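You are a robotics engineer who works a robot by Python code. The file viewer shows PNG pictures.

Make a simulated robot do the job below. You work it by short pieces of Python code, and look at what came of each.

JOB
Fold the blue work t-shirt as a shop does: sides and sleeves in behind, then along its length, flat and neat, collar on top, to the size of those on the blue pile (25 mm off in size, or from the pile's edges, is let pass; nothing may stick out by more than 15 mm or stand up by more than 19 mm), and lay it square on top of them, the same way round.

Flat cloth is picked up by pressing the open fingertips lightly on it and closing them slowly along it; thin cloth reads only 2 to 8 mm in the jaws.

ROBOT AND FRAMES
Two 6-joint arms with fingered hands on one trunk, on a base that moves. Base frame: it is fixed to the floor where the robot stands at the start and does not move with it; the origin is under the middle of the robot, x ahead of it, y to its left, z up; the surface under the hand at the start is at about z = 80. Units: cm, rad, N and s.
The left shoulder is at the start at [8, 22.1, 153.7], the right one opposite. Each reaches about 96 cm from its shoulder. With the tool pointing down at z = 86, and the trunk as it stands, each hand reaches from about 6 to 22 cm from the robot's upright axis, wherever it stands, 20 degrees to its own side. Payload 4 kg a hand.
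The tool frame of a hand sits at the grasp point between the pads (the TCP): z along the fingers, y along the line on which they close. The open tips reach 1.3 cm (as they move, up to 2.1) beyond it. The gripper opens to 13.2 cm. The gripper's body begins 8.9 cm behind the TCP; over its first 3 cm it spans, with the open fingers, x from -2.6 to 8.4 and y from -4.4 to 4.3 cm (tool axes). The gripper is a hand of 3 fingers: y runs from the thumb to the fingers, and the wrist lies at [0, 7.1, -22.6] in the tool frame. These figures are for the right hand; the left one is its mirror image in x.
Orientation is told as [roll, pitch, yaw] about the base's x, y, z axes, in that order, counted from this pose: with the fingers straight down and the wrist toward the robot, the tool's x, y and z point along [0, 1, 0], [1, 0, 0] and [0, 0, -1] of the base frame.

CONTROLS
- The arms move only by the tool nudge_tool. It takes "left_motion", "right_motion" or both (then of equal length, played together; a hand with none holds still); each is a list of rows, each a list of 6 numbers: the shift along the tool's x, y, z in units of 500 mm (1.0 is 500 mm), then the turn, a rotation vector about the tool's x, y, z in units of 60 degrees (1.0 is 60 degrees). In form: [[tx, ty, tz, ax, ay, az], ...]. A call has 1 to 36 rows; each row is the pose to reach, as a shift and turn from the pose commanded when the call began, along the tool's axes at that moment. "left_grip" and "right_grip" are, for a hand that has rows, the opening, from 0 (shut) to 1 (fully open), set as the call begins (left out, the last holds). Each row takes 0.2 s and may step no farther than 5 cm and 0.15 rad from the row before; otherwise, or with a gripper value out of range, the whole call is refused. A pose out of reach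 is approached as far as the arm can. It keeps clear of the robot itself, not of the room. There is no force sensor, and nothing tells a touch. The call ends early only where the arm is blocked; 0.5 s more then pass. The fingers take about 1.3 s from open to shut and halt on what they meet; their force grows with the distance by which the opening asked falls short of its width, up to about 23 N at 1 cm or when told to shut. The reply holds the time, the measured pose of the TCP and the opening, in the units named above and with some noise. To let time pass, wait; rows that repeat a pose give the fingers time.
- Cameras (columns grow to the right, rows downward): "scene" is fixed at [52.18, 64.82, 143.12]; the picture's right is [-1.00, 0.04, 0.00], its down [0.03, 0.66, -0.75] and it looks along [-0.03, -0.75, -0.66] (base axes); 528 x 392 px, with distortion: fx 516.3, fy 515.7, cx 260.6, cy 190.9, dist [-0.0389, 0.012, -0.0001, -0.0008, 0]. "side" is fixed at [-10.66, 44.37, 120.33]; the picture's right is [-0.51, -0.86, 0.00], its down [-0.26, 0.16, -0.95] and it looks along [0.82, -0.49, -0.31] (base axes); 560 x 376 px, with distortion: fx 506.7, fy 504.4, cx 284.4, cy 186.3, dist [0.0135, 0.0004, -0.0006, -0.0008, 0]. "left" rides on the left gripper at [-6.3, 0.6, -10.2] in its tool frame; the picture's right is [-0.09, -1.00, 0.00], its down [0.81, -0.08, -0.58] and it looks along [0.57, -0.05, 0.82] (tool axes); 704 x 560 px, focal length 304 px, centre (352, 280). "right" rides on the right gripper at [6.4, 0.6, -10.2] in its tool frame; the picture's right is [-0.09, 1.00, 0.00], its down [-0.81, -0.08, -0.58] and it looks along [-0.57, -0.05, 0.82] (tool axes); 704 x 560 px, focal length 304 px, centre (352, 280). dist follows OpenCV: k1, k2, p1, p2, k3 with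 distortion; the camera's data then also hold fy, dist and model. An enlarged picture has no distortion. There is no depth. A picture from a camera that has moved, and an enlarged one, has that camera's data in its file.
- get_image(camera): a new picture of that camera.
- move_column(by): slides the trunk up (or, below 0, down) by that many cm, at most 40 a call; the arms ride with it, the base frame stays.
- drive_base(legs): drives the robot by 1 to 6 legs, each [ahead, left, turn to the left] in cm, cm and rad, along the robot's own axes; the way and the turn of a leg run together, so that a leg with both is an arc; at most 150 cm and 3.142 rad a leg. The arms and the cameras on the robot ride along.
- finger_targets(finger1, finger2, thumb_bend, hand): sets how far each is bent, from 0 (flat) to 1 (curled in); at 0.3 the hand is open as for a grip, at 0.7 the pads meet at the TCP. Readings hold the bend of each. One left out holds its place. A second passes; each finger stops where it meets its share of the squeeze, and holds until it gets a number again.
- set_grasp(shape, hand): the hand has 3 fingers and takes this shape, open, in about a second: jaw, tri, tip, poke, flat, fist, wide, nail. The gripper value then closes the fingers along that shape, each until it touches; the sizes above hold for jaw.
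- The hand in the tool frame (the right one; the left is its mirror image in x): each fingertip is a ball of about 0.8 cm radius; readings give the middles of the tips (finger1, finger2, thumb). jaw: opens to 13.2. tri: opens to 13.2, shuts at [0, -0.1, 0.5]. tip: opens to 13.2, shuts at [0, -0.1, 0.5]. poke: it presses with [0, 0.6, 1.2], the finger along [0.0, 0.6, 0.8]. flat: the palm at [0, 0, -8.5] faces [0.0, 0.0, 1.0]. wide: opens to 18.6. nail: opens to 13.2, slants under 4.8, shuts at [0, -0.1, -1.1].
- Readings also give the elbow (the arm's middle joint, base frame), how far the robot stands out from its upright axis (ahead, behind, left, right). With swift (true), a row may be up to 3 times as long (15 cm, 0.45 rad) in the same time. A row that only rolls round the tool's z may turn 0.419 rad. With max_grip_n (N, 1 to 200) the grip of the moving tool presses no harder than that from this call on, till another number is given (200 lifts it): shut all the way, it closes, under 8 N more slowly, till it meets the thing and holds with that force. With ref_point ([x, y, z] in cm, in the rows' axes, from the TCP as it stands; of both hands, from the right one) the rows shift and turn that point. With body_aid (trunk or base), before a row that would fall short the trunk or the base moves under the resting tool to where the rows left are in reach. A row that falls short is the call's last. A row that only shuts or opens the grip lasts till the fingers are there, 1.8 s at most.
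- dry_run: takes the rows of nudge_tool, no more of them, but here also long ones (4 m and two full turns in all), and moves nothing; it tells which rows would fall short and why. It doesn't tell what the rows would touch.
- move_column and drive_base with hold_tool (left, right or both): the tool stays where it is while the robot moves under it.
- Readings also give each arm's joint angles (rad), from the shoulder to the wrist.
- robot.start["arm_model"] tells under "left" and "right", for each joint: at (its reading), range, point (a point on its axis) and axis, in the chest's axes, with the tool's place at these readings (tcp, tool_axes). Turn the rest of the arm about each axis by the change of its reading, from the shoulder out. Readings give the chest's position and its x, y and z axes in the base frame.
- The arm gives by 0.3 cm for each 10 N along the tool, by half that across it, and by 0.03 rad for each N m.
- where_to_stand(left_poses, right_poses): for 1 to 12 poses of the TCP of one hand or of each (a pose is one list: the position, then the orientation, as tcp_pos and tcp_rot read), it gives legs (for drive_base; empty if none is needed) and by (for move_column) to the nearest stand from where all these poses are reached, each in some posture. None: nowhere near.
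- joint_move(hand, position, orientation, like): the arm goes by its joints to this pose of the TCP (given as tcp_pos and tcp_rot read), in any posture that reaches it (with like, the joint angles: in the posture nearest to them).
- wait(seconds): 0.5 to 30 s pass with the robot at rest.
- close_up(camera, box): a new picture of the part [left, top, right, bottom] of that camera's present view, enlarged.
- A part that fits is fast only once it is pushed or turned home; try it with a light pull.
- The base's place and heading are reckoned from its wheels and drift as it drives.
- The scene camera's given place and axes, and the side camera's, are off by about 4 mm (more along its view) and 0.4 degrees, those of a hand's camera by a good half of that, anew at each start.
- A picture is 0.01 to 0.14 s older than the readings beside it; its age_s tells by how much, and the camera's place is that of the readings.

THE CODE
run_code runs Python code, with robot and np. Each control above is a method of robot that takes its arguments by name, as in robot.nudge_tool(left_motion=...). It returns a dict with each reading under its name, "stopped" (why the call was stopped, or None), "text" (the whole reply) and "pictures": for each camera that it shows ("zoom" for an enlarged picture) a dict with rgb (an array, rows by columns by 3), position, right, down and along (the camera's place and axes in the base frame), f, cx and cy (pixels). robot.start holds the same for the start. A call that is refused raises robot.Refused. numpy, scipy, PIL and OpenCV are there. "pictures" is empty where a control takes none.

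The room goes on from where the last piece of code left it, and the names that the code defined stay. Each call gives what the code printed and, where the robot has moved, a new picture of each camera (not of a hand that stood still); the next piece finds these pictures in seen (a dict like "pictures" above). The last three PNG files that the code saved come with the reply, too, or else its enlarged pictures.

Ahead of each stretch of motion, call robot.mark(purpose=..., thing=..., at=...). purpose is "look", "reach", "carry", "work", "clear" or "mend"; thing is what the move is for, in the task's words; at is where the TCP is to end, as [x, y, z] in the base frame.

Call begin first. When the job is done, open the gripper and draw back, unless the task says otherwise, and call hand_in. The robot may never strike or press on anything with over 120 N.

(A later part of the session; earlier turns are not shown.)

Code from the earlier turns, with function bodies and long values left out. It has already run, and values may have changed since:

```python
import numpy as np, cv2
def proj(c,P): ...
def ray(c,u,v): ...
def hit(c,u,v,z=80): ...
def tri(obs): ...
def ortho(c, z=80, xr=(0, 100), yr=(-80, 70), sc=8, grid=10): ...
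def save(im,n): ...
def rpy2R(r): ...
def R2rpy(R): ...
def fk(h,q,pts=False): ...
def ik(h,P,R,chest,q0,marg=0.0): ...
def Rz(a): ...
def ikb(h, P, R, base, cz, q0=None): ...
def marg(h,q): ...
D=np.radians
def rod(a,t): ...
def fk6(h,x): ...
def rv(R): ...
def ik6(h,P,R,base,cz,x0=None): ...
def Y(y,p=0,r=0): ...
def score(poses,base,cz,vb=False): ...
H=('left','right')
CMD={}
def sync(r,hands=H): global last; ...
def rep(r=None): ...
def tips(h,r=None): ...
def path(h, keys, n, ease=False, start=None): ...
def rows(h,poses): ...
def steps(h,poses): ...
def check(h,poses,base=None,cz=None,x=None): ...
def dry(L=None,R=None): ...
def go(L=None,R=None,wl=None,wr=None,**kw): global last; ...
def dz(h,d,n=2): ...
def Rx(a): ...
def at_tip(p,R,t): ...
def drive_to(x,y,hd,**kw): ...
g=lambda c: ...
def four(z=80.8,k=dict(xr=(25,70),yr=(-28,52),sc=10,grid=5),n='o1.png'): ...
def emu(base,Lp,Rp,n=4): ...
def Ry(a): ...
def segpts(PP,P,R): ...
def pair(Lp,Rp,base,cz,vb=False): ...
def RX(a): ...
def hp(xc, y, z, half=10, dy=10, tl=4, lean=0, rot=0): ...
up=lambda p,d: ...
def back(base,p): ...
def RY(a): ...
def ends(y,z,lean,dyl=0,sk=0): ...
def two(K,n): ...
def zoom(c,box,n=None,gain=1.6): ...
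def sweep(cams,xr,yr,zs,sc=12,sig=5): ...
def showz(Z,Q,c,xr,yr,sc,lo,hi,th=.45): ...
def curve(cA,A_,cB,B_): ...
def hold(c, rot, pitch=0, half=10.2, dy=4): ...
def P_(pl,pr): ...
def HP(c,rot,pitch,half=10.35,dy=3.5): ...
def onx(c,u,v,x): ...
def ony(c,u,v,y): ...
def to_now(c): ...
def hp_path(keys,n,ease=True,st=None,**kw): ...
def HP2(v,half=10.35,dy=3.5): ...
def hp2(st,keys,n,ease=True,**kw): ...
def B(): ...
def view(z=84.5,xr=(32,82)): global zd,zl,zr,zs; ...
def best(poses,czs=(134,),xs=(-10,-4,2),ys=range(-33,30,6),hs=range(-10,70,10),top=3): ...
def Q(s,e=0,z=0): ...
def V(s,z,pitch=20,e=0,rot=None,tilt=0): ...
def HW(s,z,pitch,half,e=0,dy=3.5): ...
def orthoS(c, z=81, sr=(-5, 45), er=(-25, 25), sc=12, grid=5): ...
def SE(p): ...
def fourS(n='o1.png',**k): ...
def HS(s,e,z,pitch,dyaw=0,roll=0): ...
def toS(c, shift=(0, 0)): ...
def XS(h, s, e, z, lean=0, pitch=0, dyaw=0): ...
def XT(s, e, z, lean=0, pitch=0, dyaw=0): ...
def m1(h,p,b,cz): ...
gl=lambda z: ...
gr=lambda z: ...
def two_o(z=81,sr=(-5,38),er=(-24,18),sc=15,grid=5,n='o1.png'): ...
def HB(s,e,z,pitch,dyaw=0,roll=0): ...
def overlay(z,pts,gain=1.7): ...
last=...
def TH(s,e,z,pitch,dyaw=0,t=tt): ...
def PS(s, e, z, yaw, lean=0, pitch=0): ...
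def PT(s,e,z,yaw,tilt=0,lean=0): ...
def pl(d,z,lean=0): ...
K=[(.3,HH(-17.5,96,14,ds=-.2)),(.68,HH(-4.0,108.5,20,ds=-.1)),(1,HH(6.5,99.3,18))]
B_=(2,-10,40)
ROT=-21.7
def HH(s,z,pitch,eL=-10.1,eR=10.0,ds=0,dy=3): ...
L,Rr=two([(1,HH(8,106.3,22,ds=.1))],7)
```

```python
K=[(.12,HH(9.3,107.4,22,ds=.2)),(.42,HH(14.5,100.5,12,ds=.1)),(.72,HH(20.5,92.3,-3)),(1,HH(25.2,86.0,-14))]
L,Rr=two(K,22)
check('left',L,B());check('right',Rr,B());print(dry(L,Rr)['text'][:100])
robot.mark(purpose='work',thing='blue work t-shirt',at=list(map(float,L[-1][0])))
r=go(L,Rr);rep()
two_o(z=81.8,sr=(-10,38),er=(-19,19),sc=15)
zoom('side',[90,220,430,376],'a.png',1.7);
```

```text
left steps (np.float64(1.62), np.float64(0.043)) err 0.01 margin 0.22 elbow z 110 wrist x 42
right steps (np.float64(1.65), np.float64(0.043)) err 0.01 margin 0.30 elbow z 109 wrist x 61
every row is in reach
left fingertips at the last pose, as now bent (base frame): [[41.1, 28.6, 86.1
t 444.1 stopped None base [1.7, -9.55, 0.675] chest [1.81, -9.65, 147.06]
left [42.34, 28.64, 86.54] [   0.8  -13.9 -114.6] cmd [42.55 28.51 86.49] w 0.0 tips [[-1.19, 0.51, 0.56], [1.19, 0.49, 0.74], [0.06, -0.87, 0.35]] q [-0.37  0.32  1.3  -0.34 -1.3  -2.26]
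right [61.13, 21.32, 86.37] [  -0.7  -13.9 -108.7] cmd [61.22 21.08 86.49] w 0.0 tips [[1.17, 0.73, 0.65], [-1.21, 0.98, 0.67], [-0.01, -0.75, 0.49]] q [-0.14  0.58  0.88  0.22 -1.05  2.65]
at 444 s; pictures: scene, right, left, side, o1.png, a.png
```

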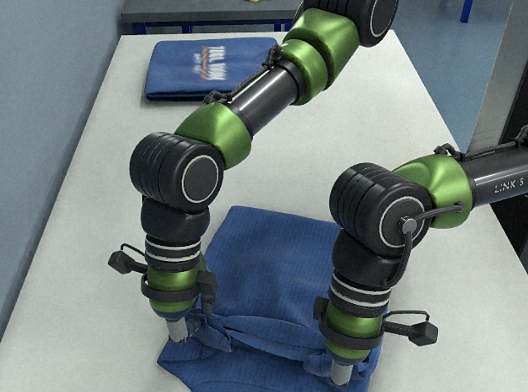

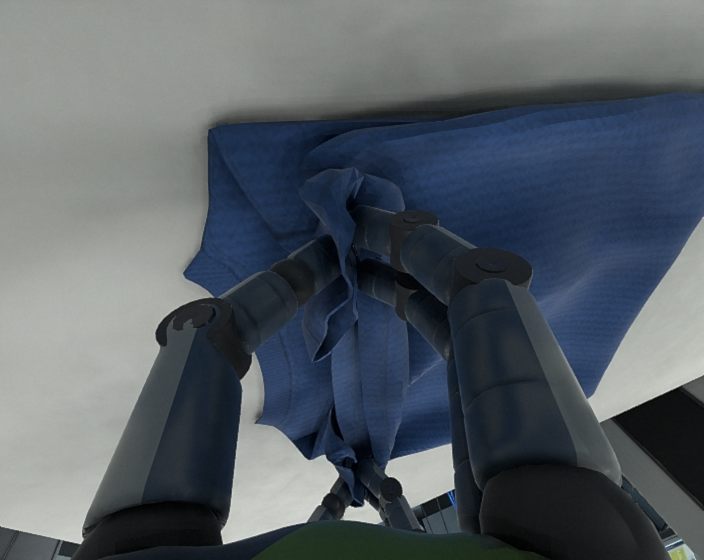

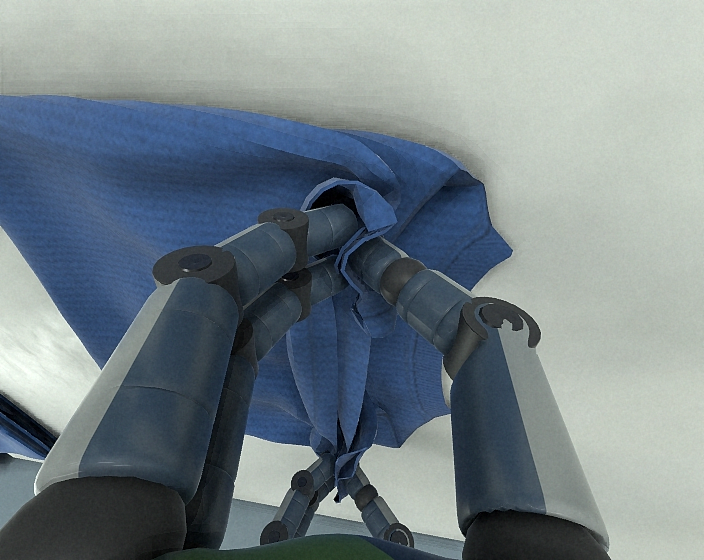

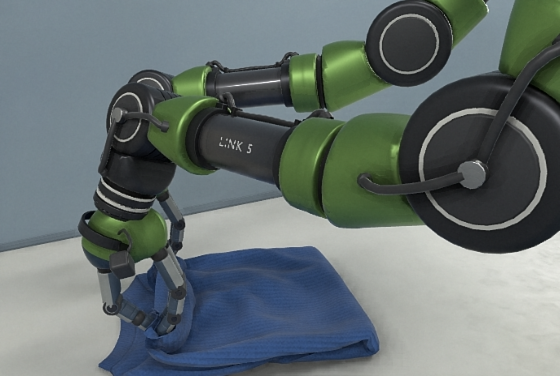

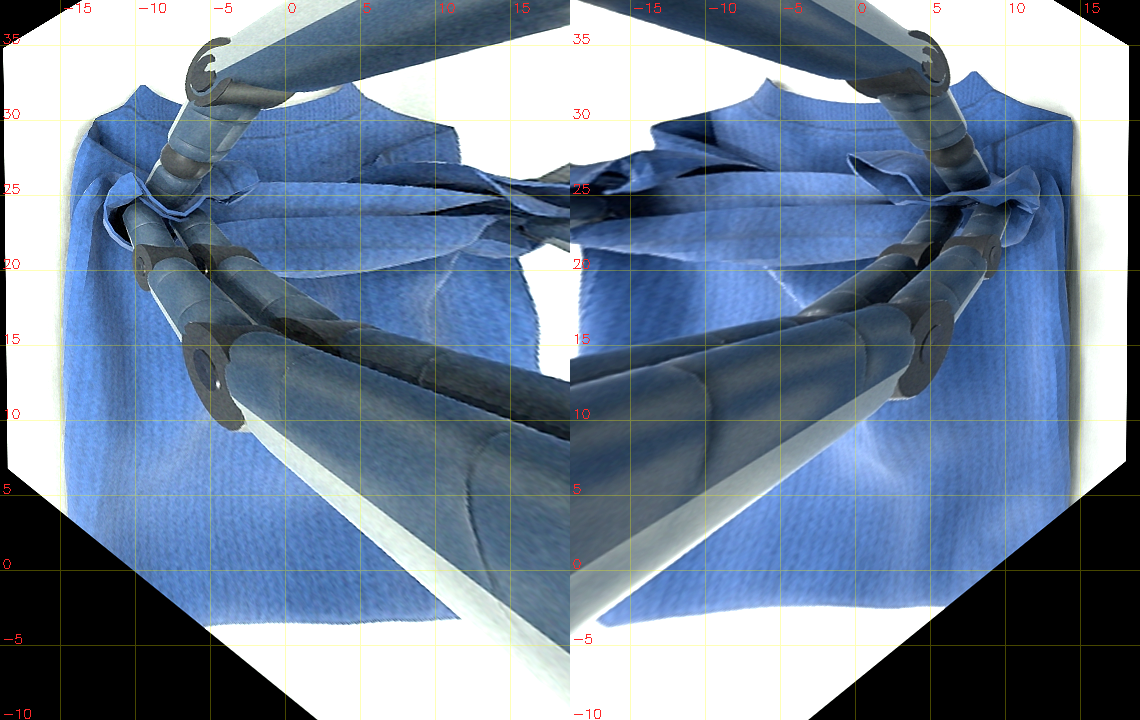

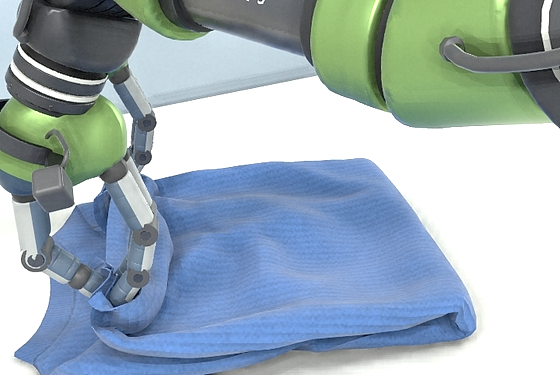

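```python
L,Rr=two([(1,HH(28.0,83.6,-13,ds=.1))],5)
check('left',L,B());check('right',Rr,B());print(dry(L,Rr)['text'][:100])
r=go(L,Rr);rep()
two_o(z=81.8,sr=(-10,38),er=(-19,19),sc=15)
zoom('side',[90,260,260,376],'a.png',1.7);zoom('scene',[150,280,400,392],'b.png',1.7);
```

```text
left steps (np.float64(0.75), np.float64(0.003)) err 0.00 margin 0.73 elbow z 113 wrist x 43
right steps (np.float64(0.72), np.float64(0.003)) err 0.00 margin 0.25 elbow z 118 wrist x 62
every row is in reach
left fingertips at the last pose, as now bent (base frame): [[42.1, 31.3, 83.7
t 445.9 stopped None base [1.7, -9.55, 0.675] chest [1.85, -9.6, 147.06]
left [43.5, 31.32, 84.09] [   0.8  -13.  -114.6] cmd [43.61 31.2  84.09] w 0.0 tips [[-1.19, 0.51, 0.56], [1.19, 0.49, 0.74], [0.06, -0.87, 0.35]] q [-0.33  0.38  1.14 -0.35 -1.19 -2.26]
right [62.21, 23.92, 83.97] [  -0.7  -13.  -108.7] cmd [62.22 23.58 84.09] w 0.0 tips [[1.17, 0.73, 0.65], [-1.21, 0.98, 0.67], [-0.01, -0.75, 0.49]] q [-0.16  0.75  0.5   0.26 -0.83  2.6 ]
at 446 s; pictures: scene, right, left, side, o1.png, a.png, b.png
```

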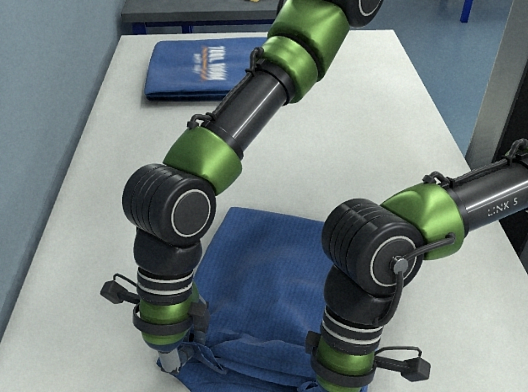

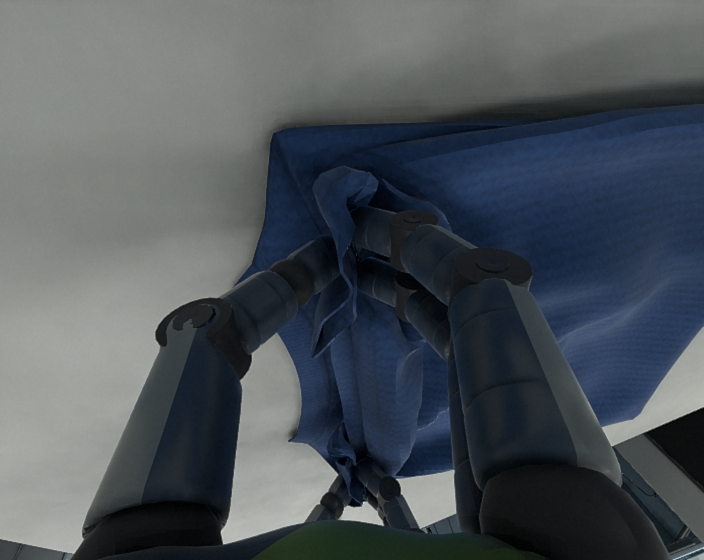

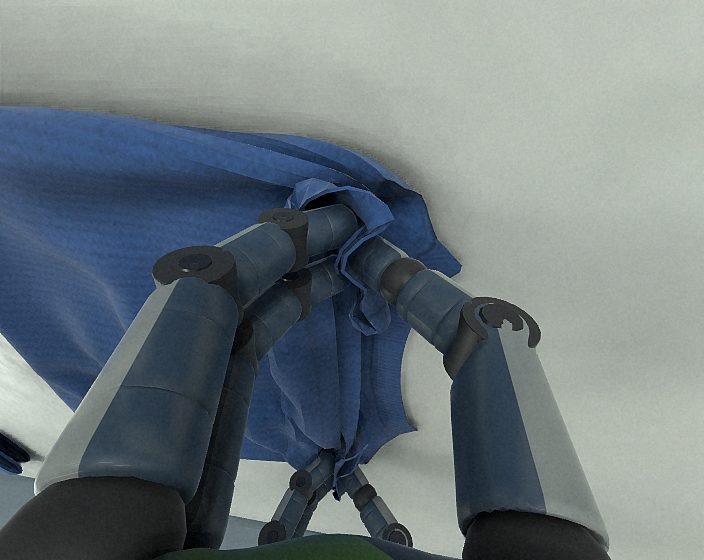

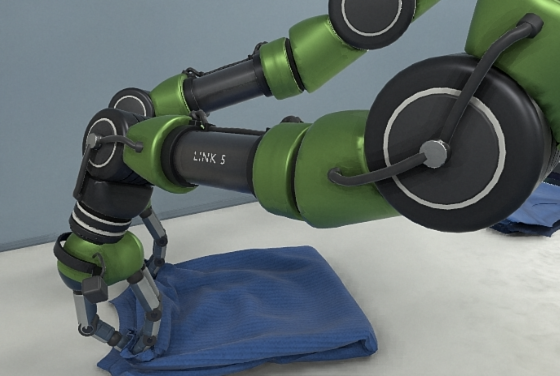

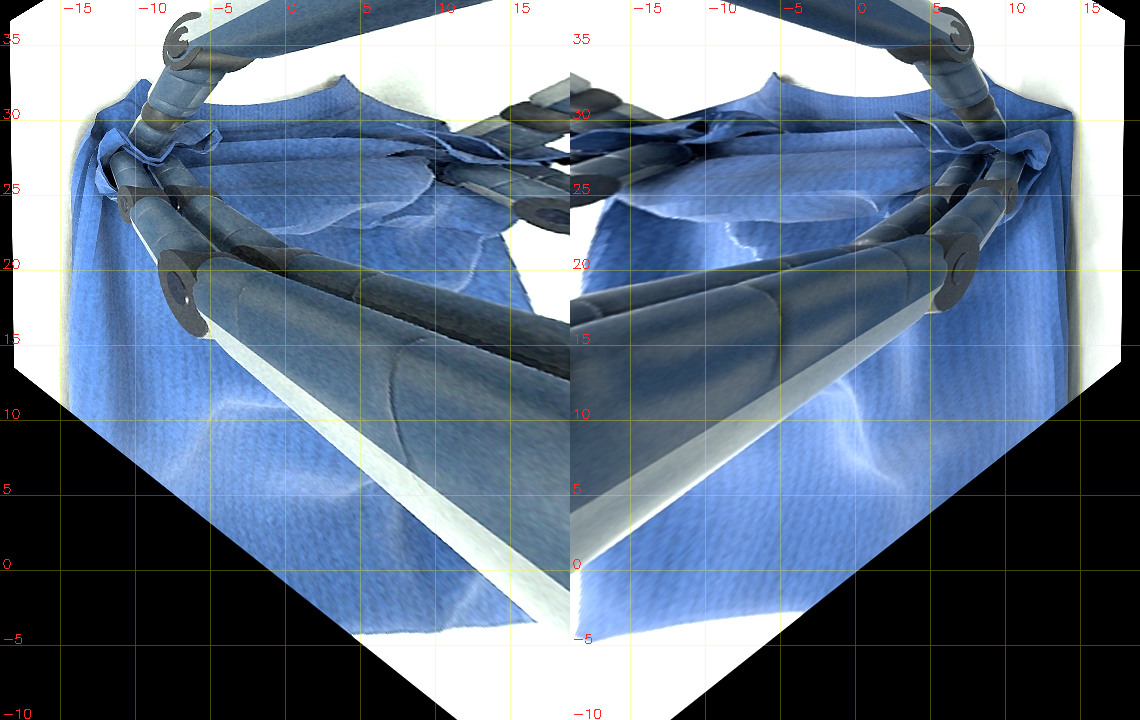

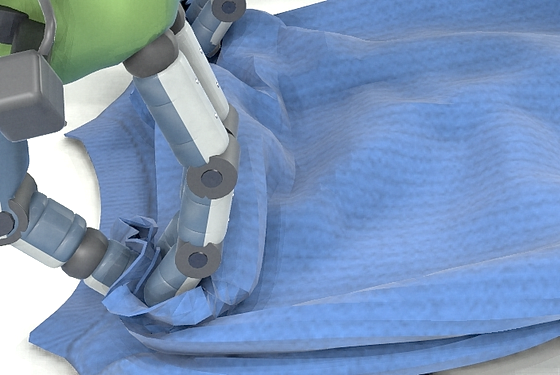

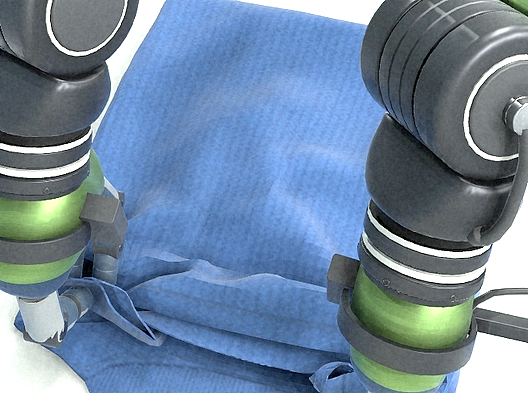

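```python
robot.mark(purpose='clear',thing='blue work t-shirt',at=list(map(float,HH(23,90,0)[0][0])))
for h in H: last=robot.finger_targets(finger1=.69,finger2=.69,thumb_bend=.5,hand=h)
rep()
L,Rr=two([(.45,HH(28.6,87.5,-10)),(1,HH(24,92,0,-9.5,9.5))],8)
check('left',L,B());check('right',Rr,B())
r=go(L,Rr,wl=8,wr=8);rep()
E_l,E_r=g('left'),g('right')
two_o(z=82,sr=(-8,38),er=(-19,19),sc=16)
zoom('side',[90,240,400,376],'a.png',1.7);
```

```text
t 449.5 stopped None base [1.7, -9.55, 0.675] chest [1.86, -9.59, 147.06]
left [43.5, 31.33, 84.08] [   0.8  -13.  -114.6] cmd [43.61 31.2  84.09] w 3.85 tips [[-1.23, 1.02, 0.54], [1.2, 0.99, 0.61], [0.03, -4.22, 0.43]] q [-0.33  0.38  1.14 -0.35 -1.18 -2.26]
right [62.15, 23.76, 83.99] [  -0.7  -12.9 -108.7] cmd [62.22 23.58 84.09] w 3.74 tips [[1.13, 0.83, 0.49], [-1.11, 1.04, 0.61], [-0.01, -4.2, 0.45]] q [-0.16  0.73  0.53  0.26 -0.84  2.6 ]
left steps (np.float64(1.94), np.float64(0.051)) err 0.00 margin 0.63 elbow z 111 wrist x 43
right steps (np.float64(1.95), np.float64(0.051)) err 0.00 margin 0.32 elbow z 113 wrist x 62
t 451.7 stopped None base [1.7, -9.56, 0.675] chest [1.77, -9.7, 147.06]
left [42.42, 27.24, 92.44] [  -0.1    0.  -114.5] cmd [42.61 27.06 92.5 ] w 7.96 tips [[-1.16, 4.79, 0.64], [1.16, 4.78, 0.46], [-0.02, -4.86, 0.44]] q [-0.49  0.22  1.57 -0.57 -1.38 -2.19]
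right [60.11, 20.17, 92.51] [   0.     0.1 -108.7] cmd [60.27 20.03 92.5 ] w 8.05 tips [[1.24, 4.76, 0.58], [-1.23, 4.77, 0.58], [0.01, -4.88, 0.31]] q [-0.1   0.34  1.4   0.33 -1.12  2.62]
at 452 s; pictures: scene, right, left, side, o1.png, a.png
```

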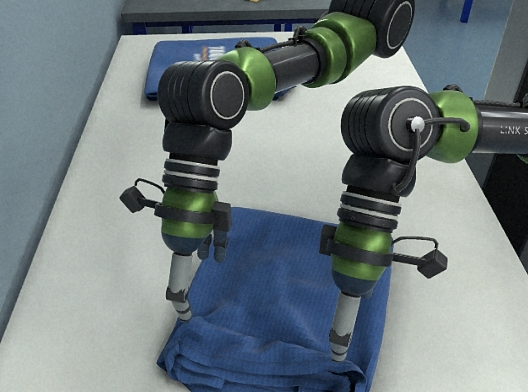

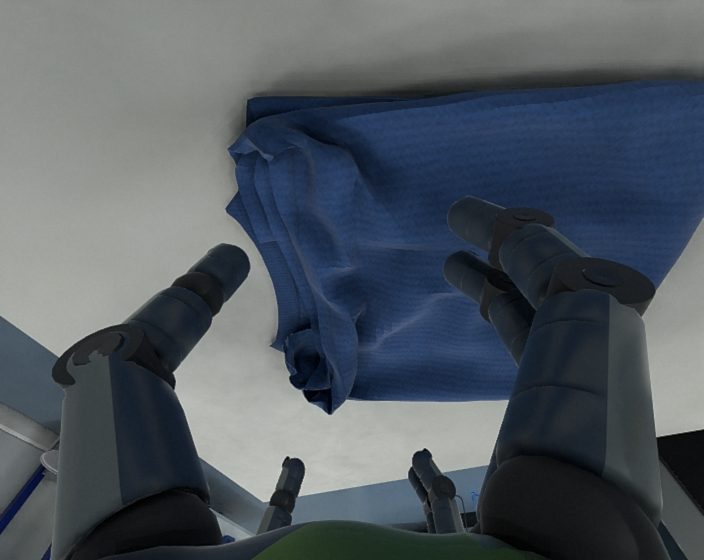

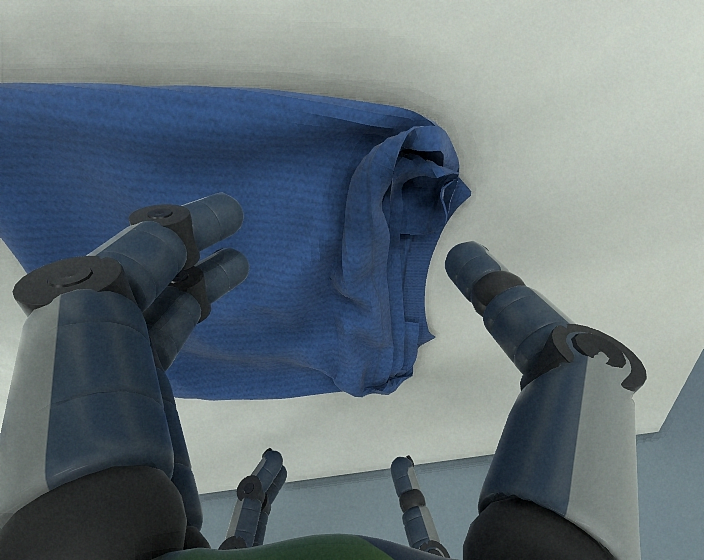

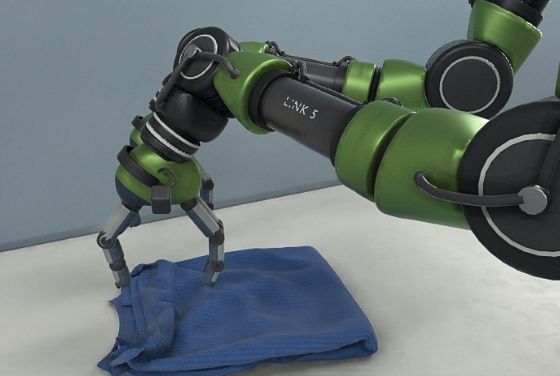

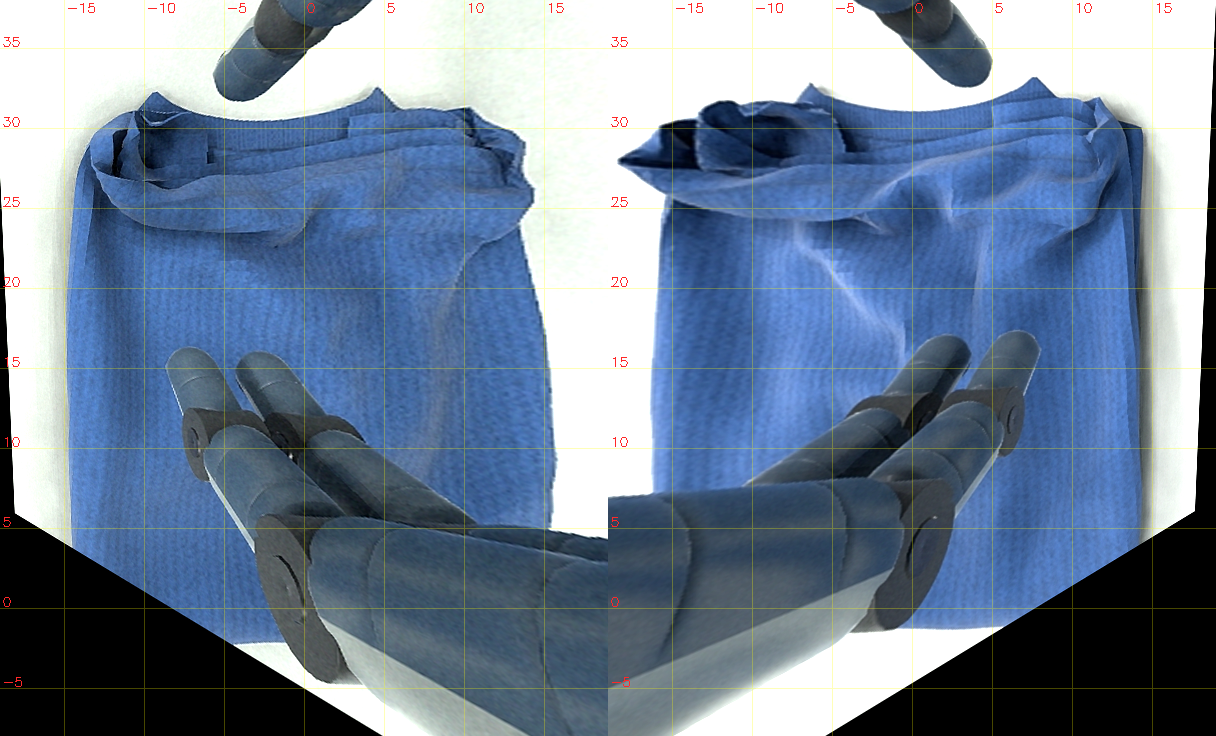

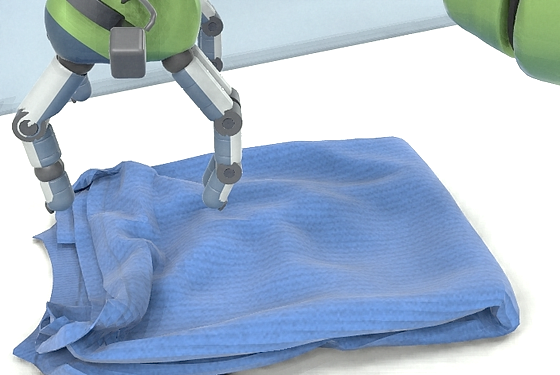

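```python
ZL=zoom('left',[310,100,490,410],'a.png',2.2);ZR=zoom('right',[210,90,400,420],'b.png',2.8);za=zoom('scene',[150,300,390,392],'c.png',2.0);
```

```text
at 452 s; pictures: a.png, b.png, c.png
```

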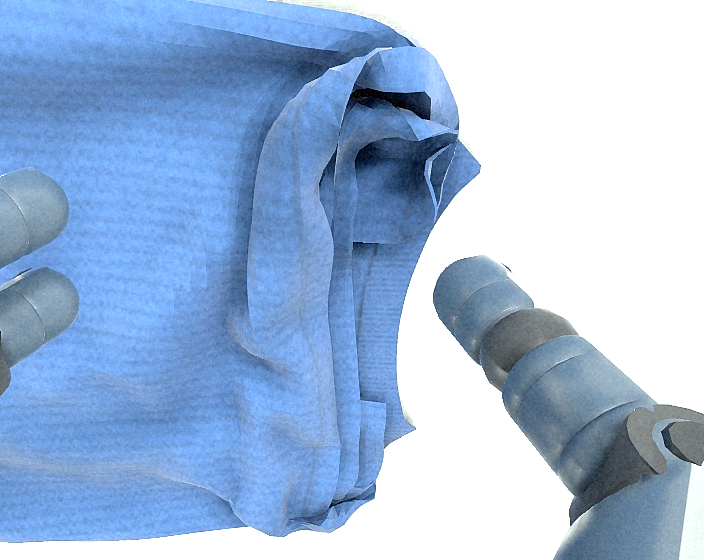

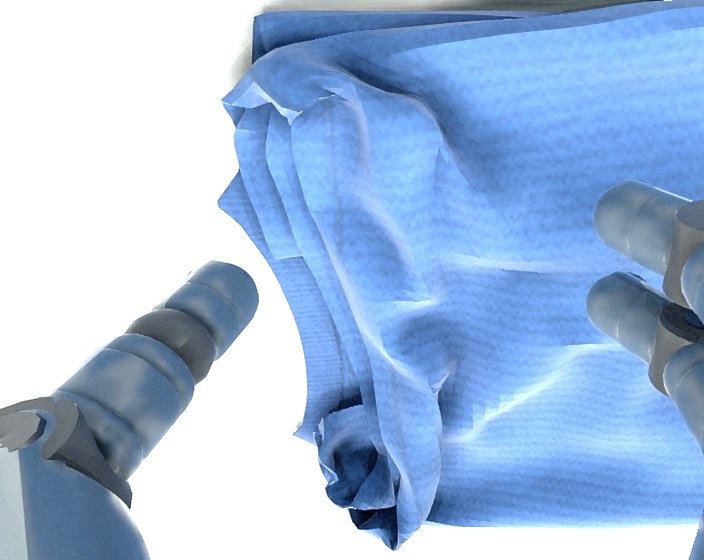

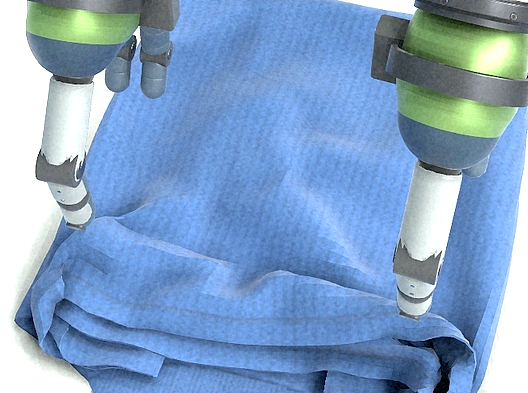

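```python
Z,Qq=sweep([toS(E_l),toS(E_r)],(-4,35),(-16,16),np.arange(80,86.1,.12),sc=20,sig=9)
save(showz(Z,Qq,None,(-4,35),(-16,16),20,80,85,.3),'a.png')
zb=zoom('side',[90,240,250,376],'b.png',1.7)
for n,a,b_ in [('far flap corner',(385,404),(303,257)),('near flap fold',(354,242),(358,406)),('ridge mid',(243,345),(440,378)),('far tip',(415,428),(218,203)),('near tip',(480,168),(294,434))]:
    p,e=tri([(ZL,*a),(ZR,*b_)]);print(n,SE(p),np.round(e,2))
```

```text
far flap corner [30.85  4.18 80.57] [0.33 0.33]
near flap fold [28.59 -5.4  80.79] [0.43 0.43]
ridge mid [23.8 -1.4 83.2] [0.35 0.35]
far tip [33.83  6.86 79.84] [0.29 0.29]
near tip [33.41 -8.61 79.83] [0.21 0.21]
at 452 s; pictures: a.png, b.png
```

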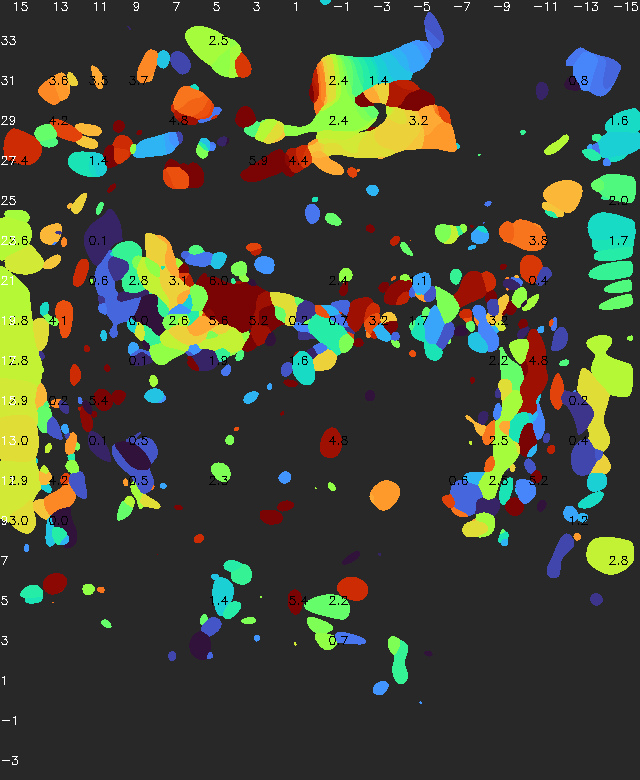

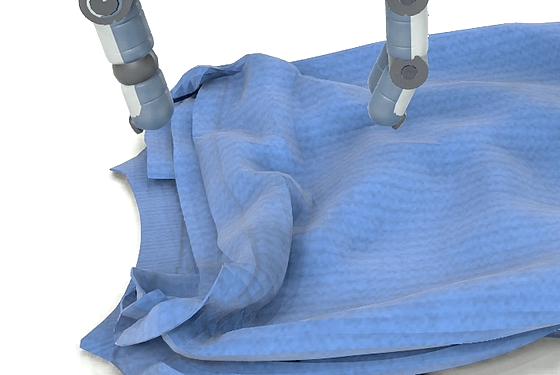

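```python
tf=np.array([0,4.78,.55])
def FS(s,e,z,pitch,dyaw=0,t=tf):
    Rm=HS(s,e,z,pitch,dyaw)[1];return (at_tip(Q(s,e,z),Rm,t),Rm)
def F2(s,z,p=14,zr=0): return FS(s,-8.6,z,p,-3),FS(s,7.6,z+zr,p,3)
L1,R1=two([(.6,F2(19.6,86.5,10)),(1,F2(20.3,83.4,14,.2))],7)
CM=dict(CMD);CMD['left'],CMD['right']=L1[-1],R1[-1]
L2,R2=two([(.45,F2(25.5,83.1,14,.1)),(.85,F2(30,82.5,14)),(1,F2(31.5,82.5,14))],11)
CMD.update(CM)
check('left',L1+L2,B());check('right',R1+R2,B());print(pair(L2[-1],R2[-1],(1.8,-9.6,38.7),147));print(dry(L1+L2,R1+R2)['text'][:300])
```

```text
left steps (np.float64(1.22), np.float64(0.049)) err 0.00 margin 0.67 elbow z 111 wrist x 43
right steps (np.float64(1.41), np.float64(0.049)) err 0.00 margin 0.35 elbow z 111 wrist x 59
(np.float64(0.36517375728028006), np.float64(15.68697974454239))
every row is in reach
left fingertips at the last pose, as now bent (base frame): [[45.0, 34.3, 82.4], [47.2, 33.3, 82.5], [50.0, 42.3, 85.0]]
right fingertips at the last pose, as now bent (base frame): [[62.4, 27.5, 82.4], [60.1, 28.3, 82.4], [64.2, 36.8, 84.9]]
at 452 s; pictures: scene, side
```

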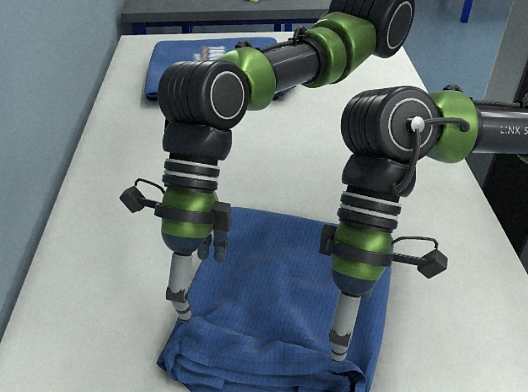

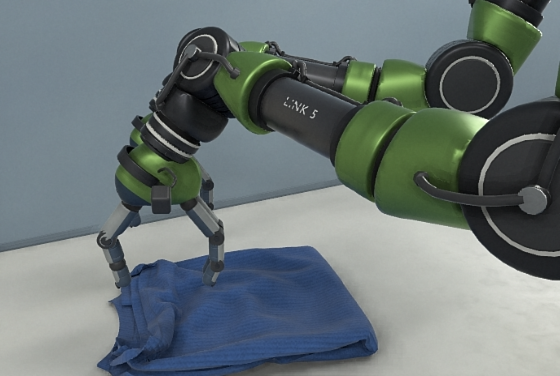

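```python
CM=dict(CMD);CMD['left'],CMD['right']=L2[-1],R2[-1]
L3,R3=two([(.4,F2(31.3,86,12)),(1,HH(27,91,0,-10.5,10.3))],7)
CMD.update(CM)
robot.mark(purpose='work',thing='blue work t-shirt',at=list(map(float,L2[-1][0])))
print(steps('left',L1+L2+L3))
r=go(L1+L2+L3,R1+R2+R3);rep()
E_l,E_r=g('left'),g('right')
two_o(z=81.6,sr=(8,38),er=(-19,19),sc=19)
zb=zoom('side',[90,240,400,376],'a.png',1.7);
```

```text
(np.float64(3.39), np.float64(0.068))
t 457.4 stopped None base [1.7, -9.56, 0.675] chest [1.79, -9.69, 147.06]
left [42.64, 30.32, 91.45] [   0.1    0.  -114.5] cmd [42.79 30.22 91.5 ] w 7.99 tips [[-1.16, 4.79, 0.64], [1.16, 4.78, 0.46], [-0.02, -4.86, 0.44]] q [-0.43  0.24  1.52 -0.55 -1.31 -2.22]
right [61.96, 22.59, 91.48] [  -0.1    0.1 -108.6] cmd [62.12 22.53 91.5 ] w 8.07 tips [[1.24, 4.76, 0.58], [-1.23, 4.77, 0.58], [0.01, -4.88, 0.31]] q [-0.11  0.43  1.24  0.34 -1.05  2.6 ]
at 457 s; pictures: scene, right, left, side, o1.png, a.png
```

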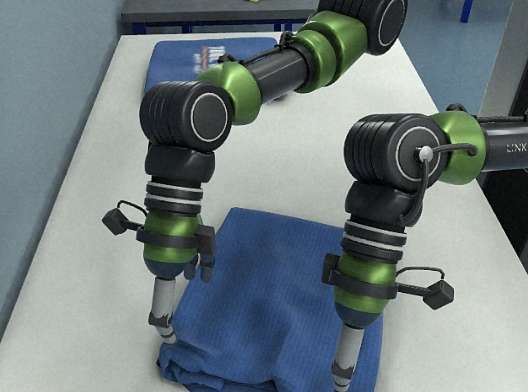

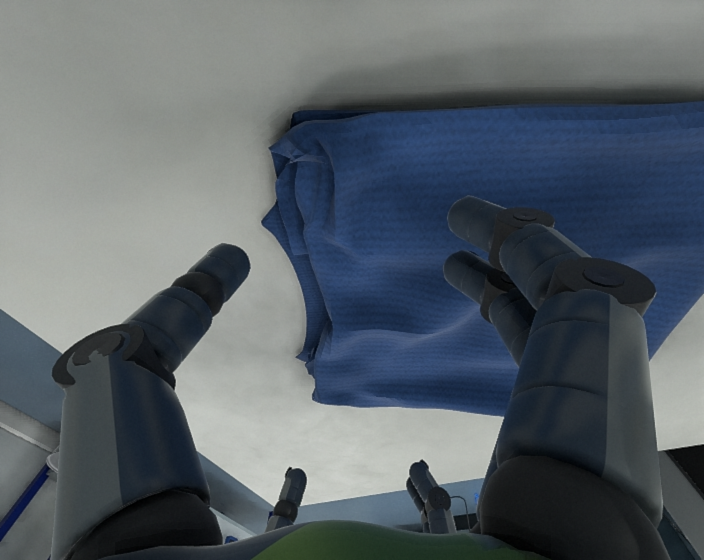

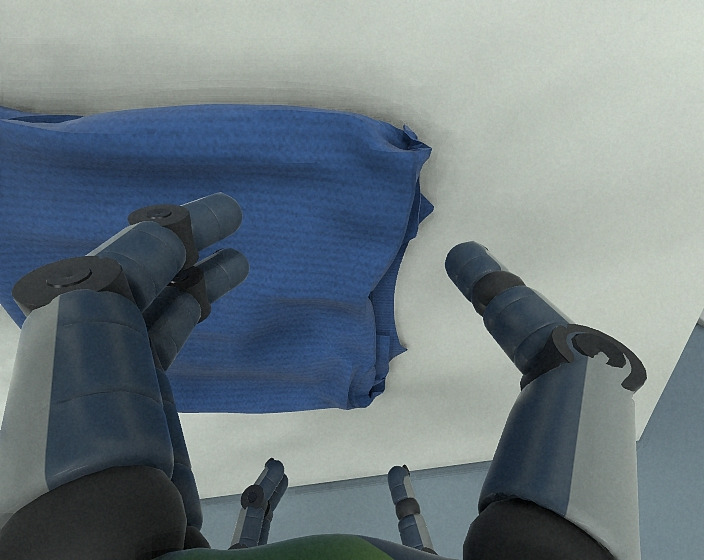

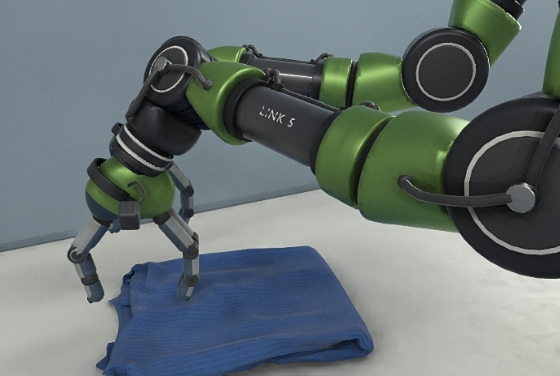

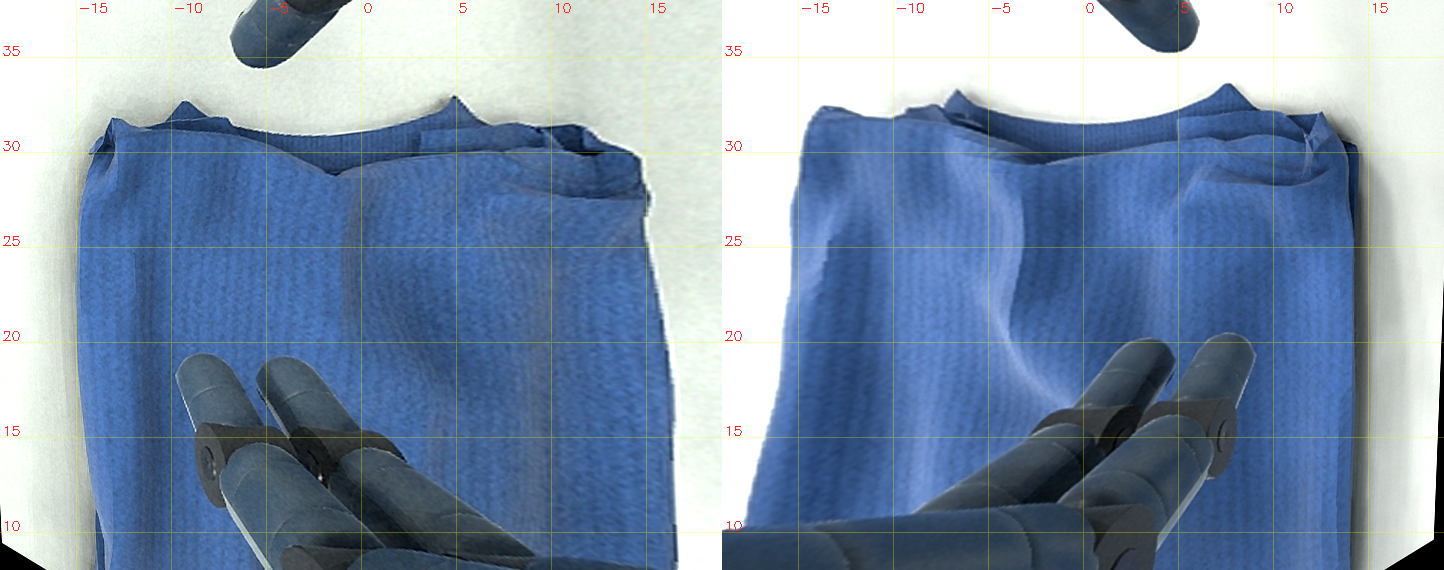

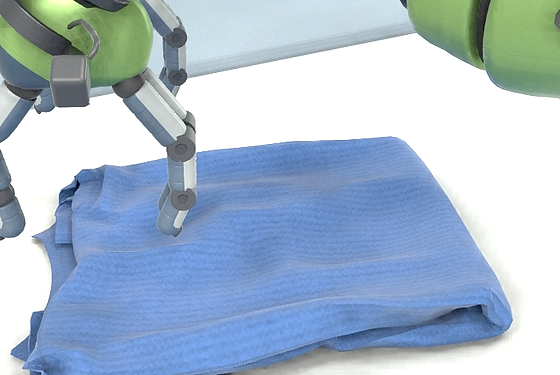

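```python
ZL=zoom('left',[350,100,470,260],'a.png',2.2);ZR=zoom('right',[240,95,360,255],'b.png',2.8)
save(np.hstack([orthoS(g('scene'),z=81.6,sr=(-8,38),er=(-19,19),sc=15),orthoS(g('side'),z=81.6,sr=(-8,38),er=(-19,19),sc=15)]),'c.png')
print(SE(E_l['position']),SE(E_r['position']))
```

```text
[ 26.75 -17.03 101.58] [ 26.81  16.48 101.57]
at 457 s; pictures: a.png, b.png, c.png
```

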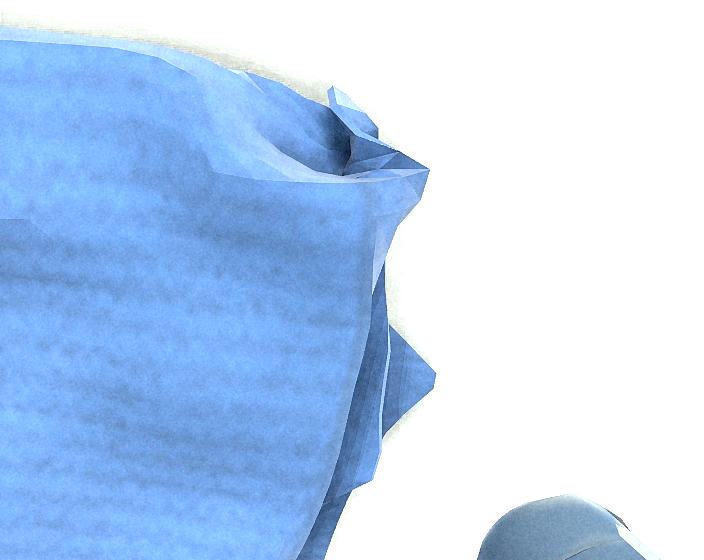

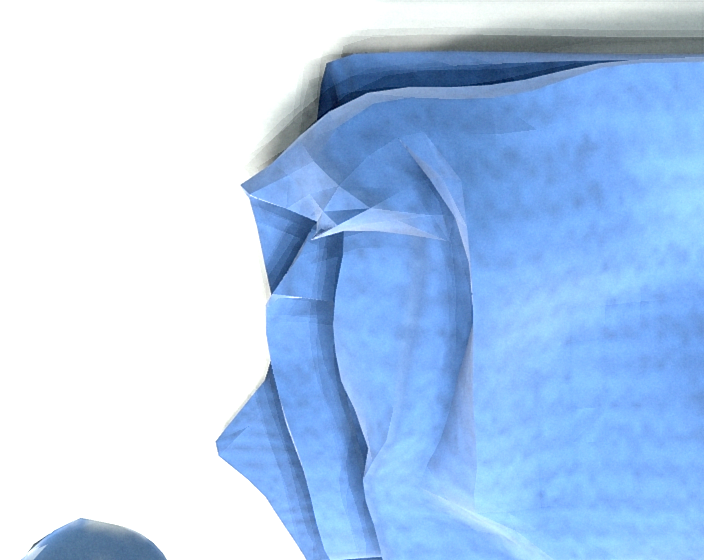

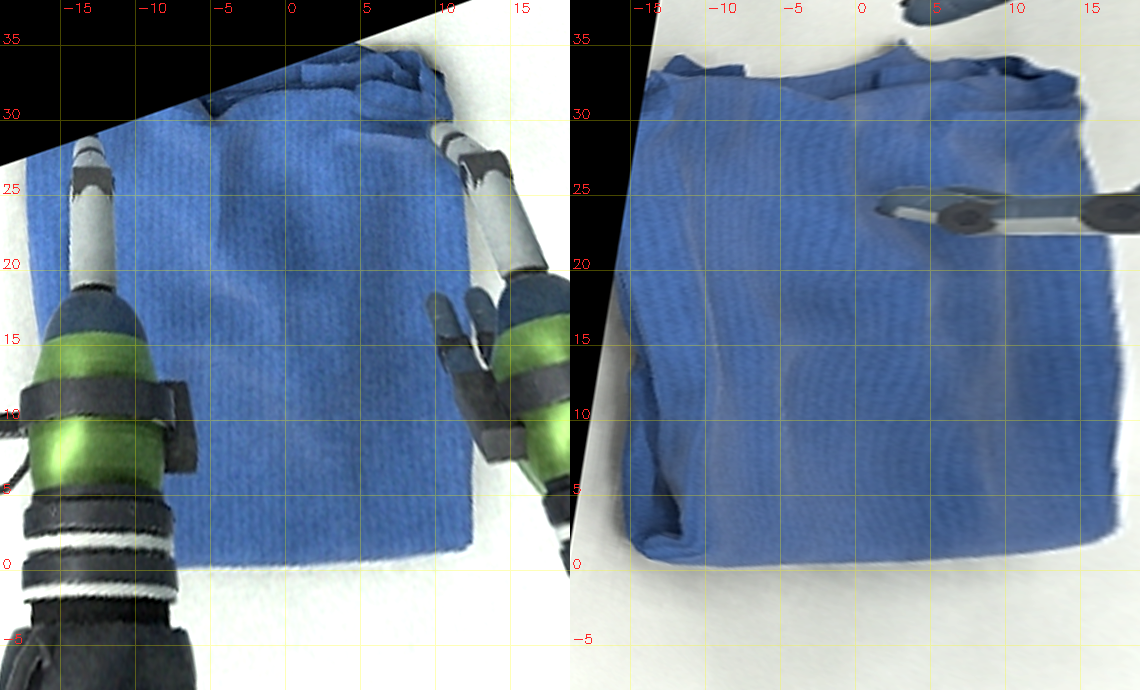

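```python
robot.mark(purpose='mend',thing='blue work t-shirt',at=list(map(float,Q(28.7,-9.8,82.5))))
for h in H: last=robot.finger_targets(finger1=.69,finger2=.69,thumb_bend=.47,hand=h)
print(last['left_fingertips'],last['right_fingertips'])
tf2=np.array([0,.98,.55])
gL=FS(27.7,-9.8,82.25,-10.5,-3,tf2);gR=FS(27.6,9.4,82.25,-10.5,3,tf2)
L=path('left',[(.6,*FS(27.7,-9.9,85.5,-8,-3,tf2)),(1,*gL)],7);Rr=path('right',[(.6,*FS(27.6,9.6,85.5,-8,3,tf2)),(1,*gR)],7)
check('left',L,B());check('right',Rr,B());print(dry(L,Rr)['text'][:400])
```

```text
[[-1.18, 1.05, 0.52], [1.15, 1.06, 0.53], [-0.14, -4.63, 0.37]] [[1.21, 1.02, 0.49], [-1.2, 0.99, 0.57], [0.08, -4.83, 0.39]]
left steps (np.float64(1.55), np.float64(0.042)) err 0.00 margin 0.72 elbow z 112 wrist x 43
right steps (np.float64(1.54), np.float64(0.042)) err 0.01 margin 0.17 elbow z 115 wrist x 61
every row is in reach
left fingertips at the last pose, as now bent (base frame): [[42.5, 31.2, 82.3], [44.7, 30.2, 82.3], [45.9, 35.8, 81.3]]
right fingertips at the last pose, as now bent (base frame): [[62.6, 23.2, 82.2], [60.3, 24.0, 82.2], [63.3, 29.0, 81.3]]
at 461 s; pictures: scene, right, left, side
```

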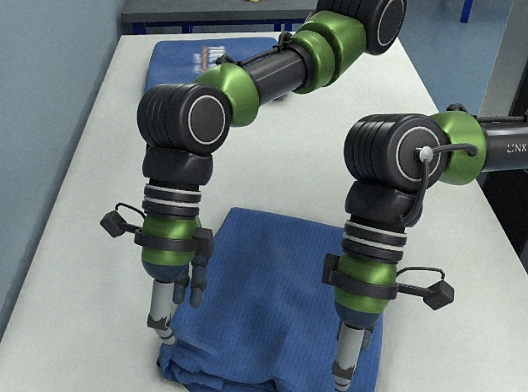

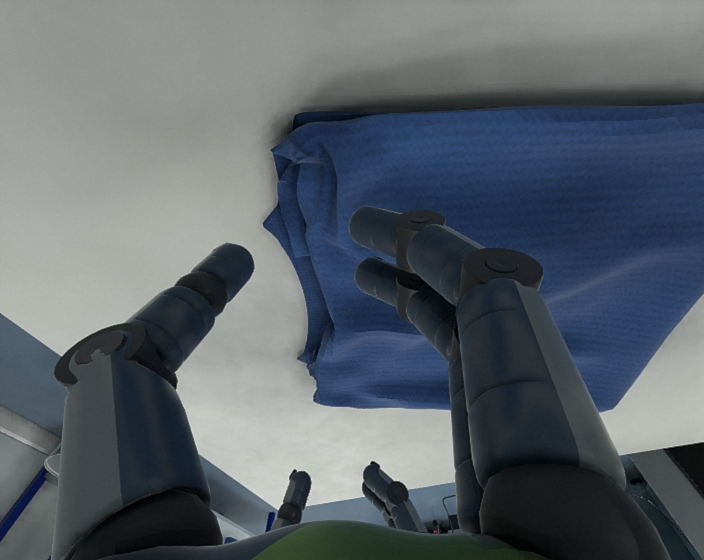

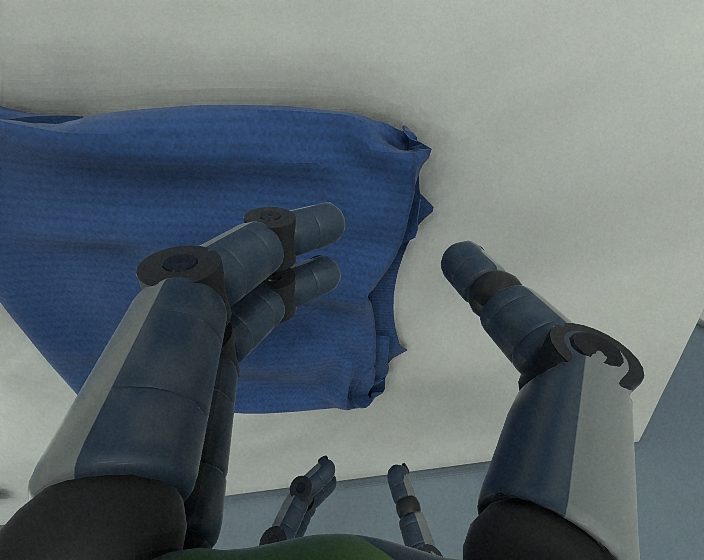

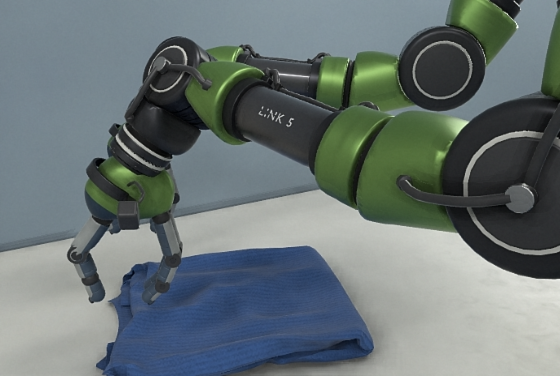

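```python
r=go(L,Rr);rep()
print([SE(t) for t in tips('left')],[SE(t) for t in tips('right')])
zoom('left',[280,130,540,380],'a.png',2.3);zoom('right',[170,130,430,380],'b.png',2.9);zoom('side',[80,270,220,376],'c.png',1.8);
```

```text
t 464.0 stopped None base [1.7, -9.55, 0.675] chest [1.84, -9.6, 147.06]
left [43.97, 31.73, 82.6] [   0.7  -10.4 -114.7] cmd [44.14 31.58 82.61] w 4.29 tips [[-1.18, 1.05, 0.52], [1.15, 1.06, 0.53], [-0.14, -4.63, 0.37]] q [-0.34  0.38  1.08 -0.4  -1.11 -2.21]
right [61.86, 24.64, 82.53] [  -0.4  -10.5 -108.6] cmd [61.85 24.42 82.61] w 4.29 tips [[1.15, 0.93, 0.5], [-1.2, 0.99, 0.57], [0.08, -4.83, 0.39]] q [-0.17  0.76  0.43  0.3  -0.73  2.56]
[array([ 27.77, -11.2 ,  82.26]), array([27.65, -8.87, 82.28]), array([33.33, -9.87, 81.4 ])] [array([27.93, 10.48, 82.2 ]), array([27.73,  8.13, 82.16]), array([33.54,  9.1 , 81.27])]
at 464 s; pictures: scene, right, left, side, a.png, b.png, c.png
```

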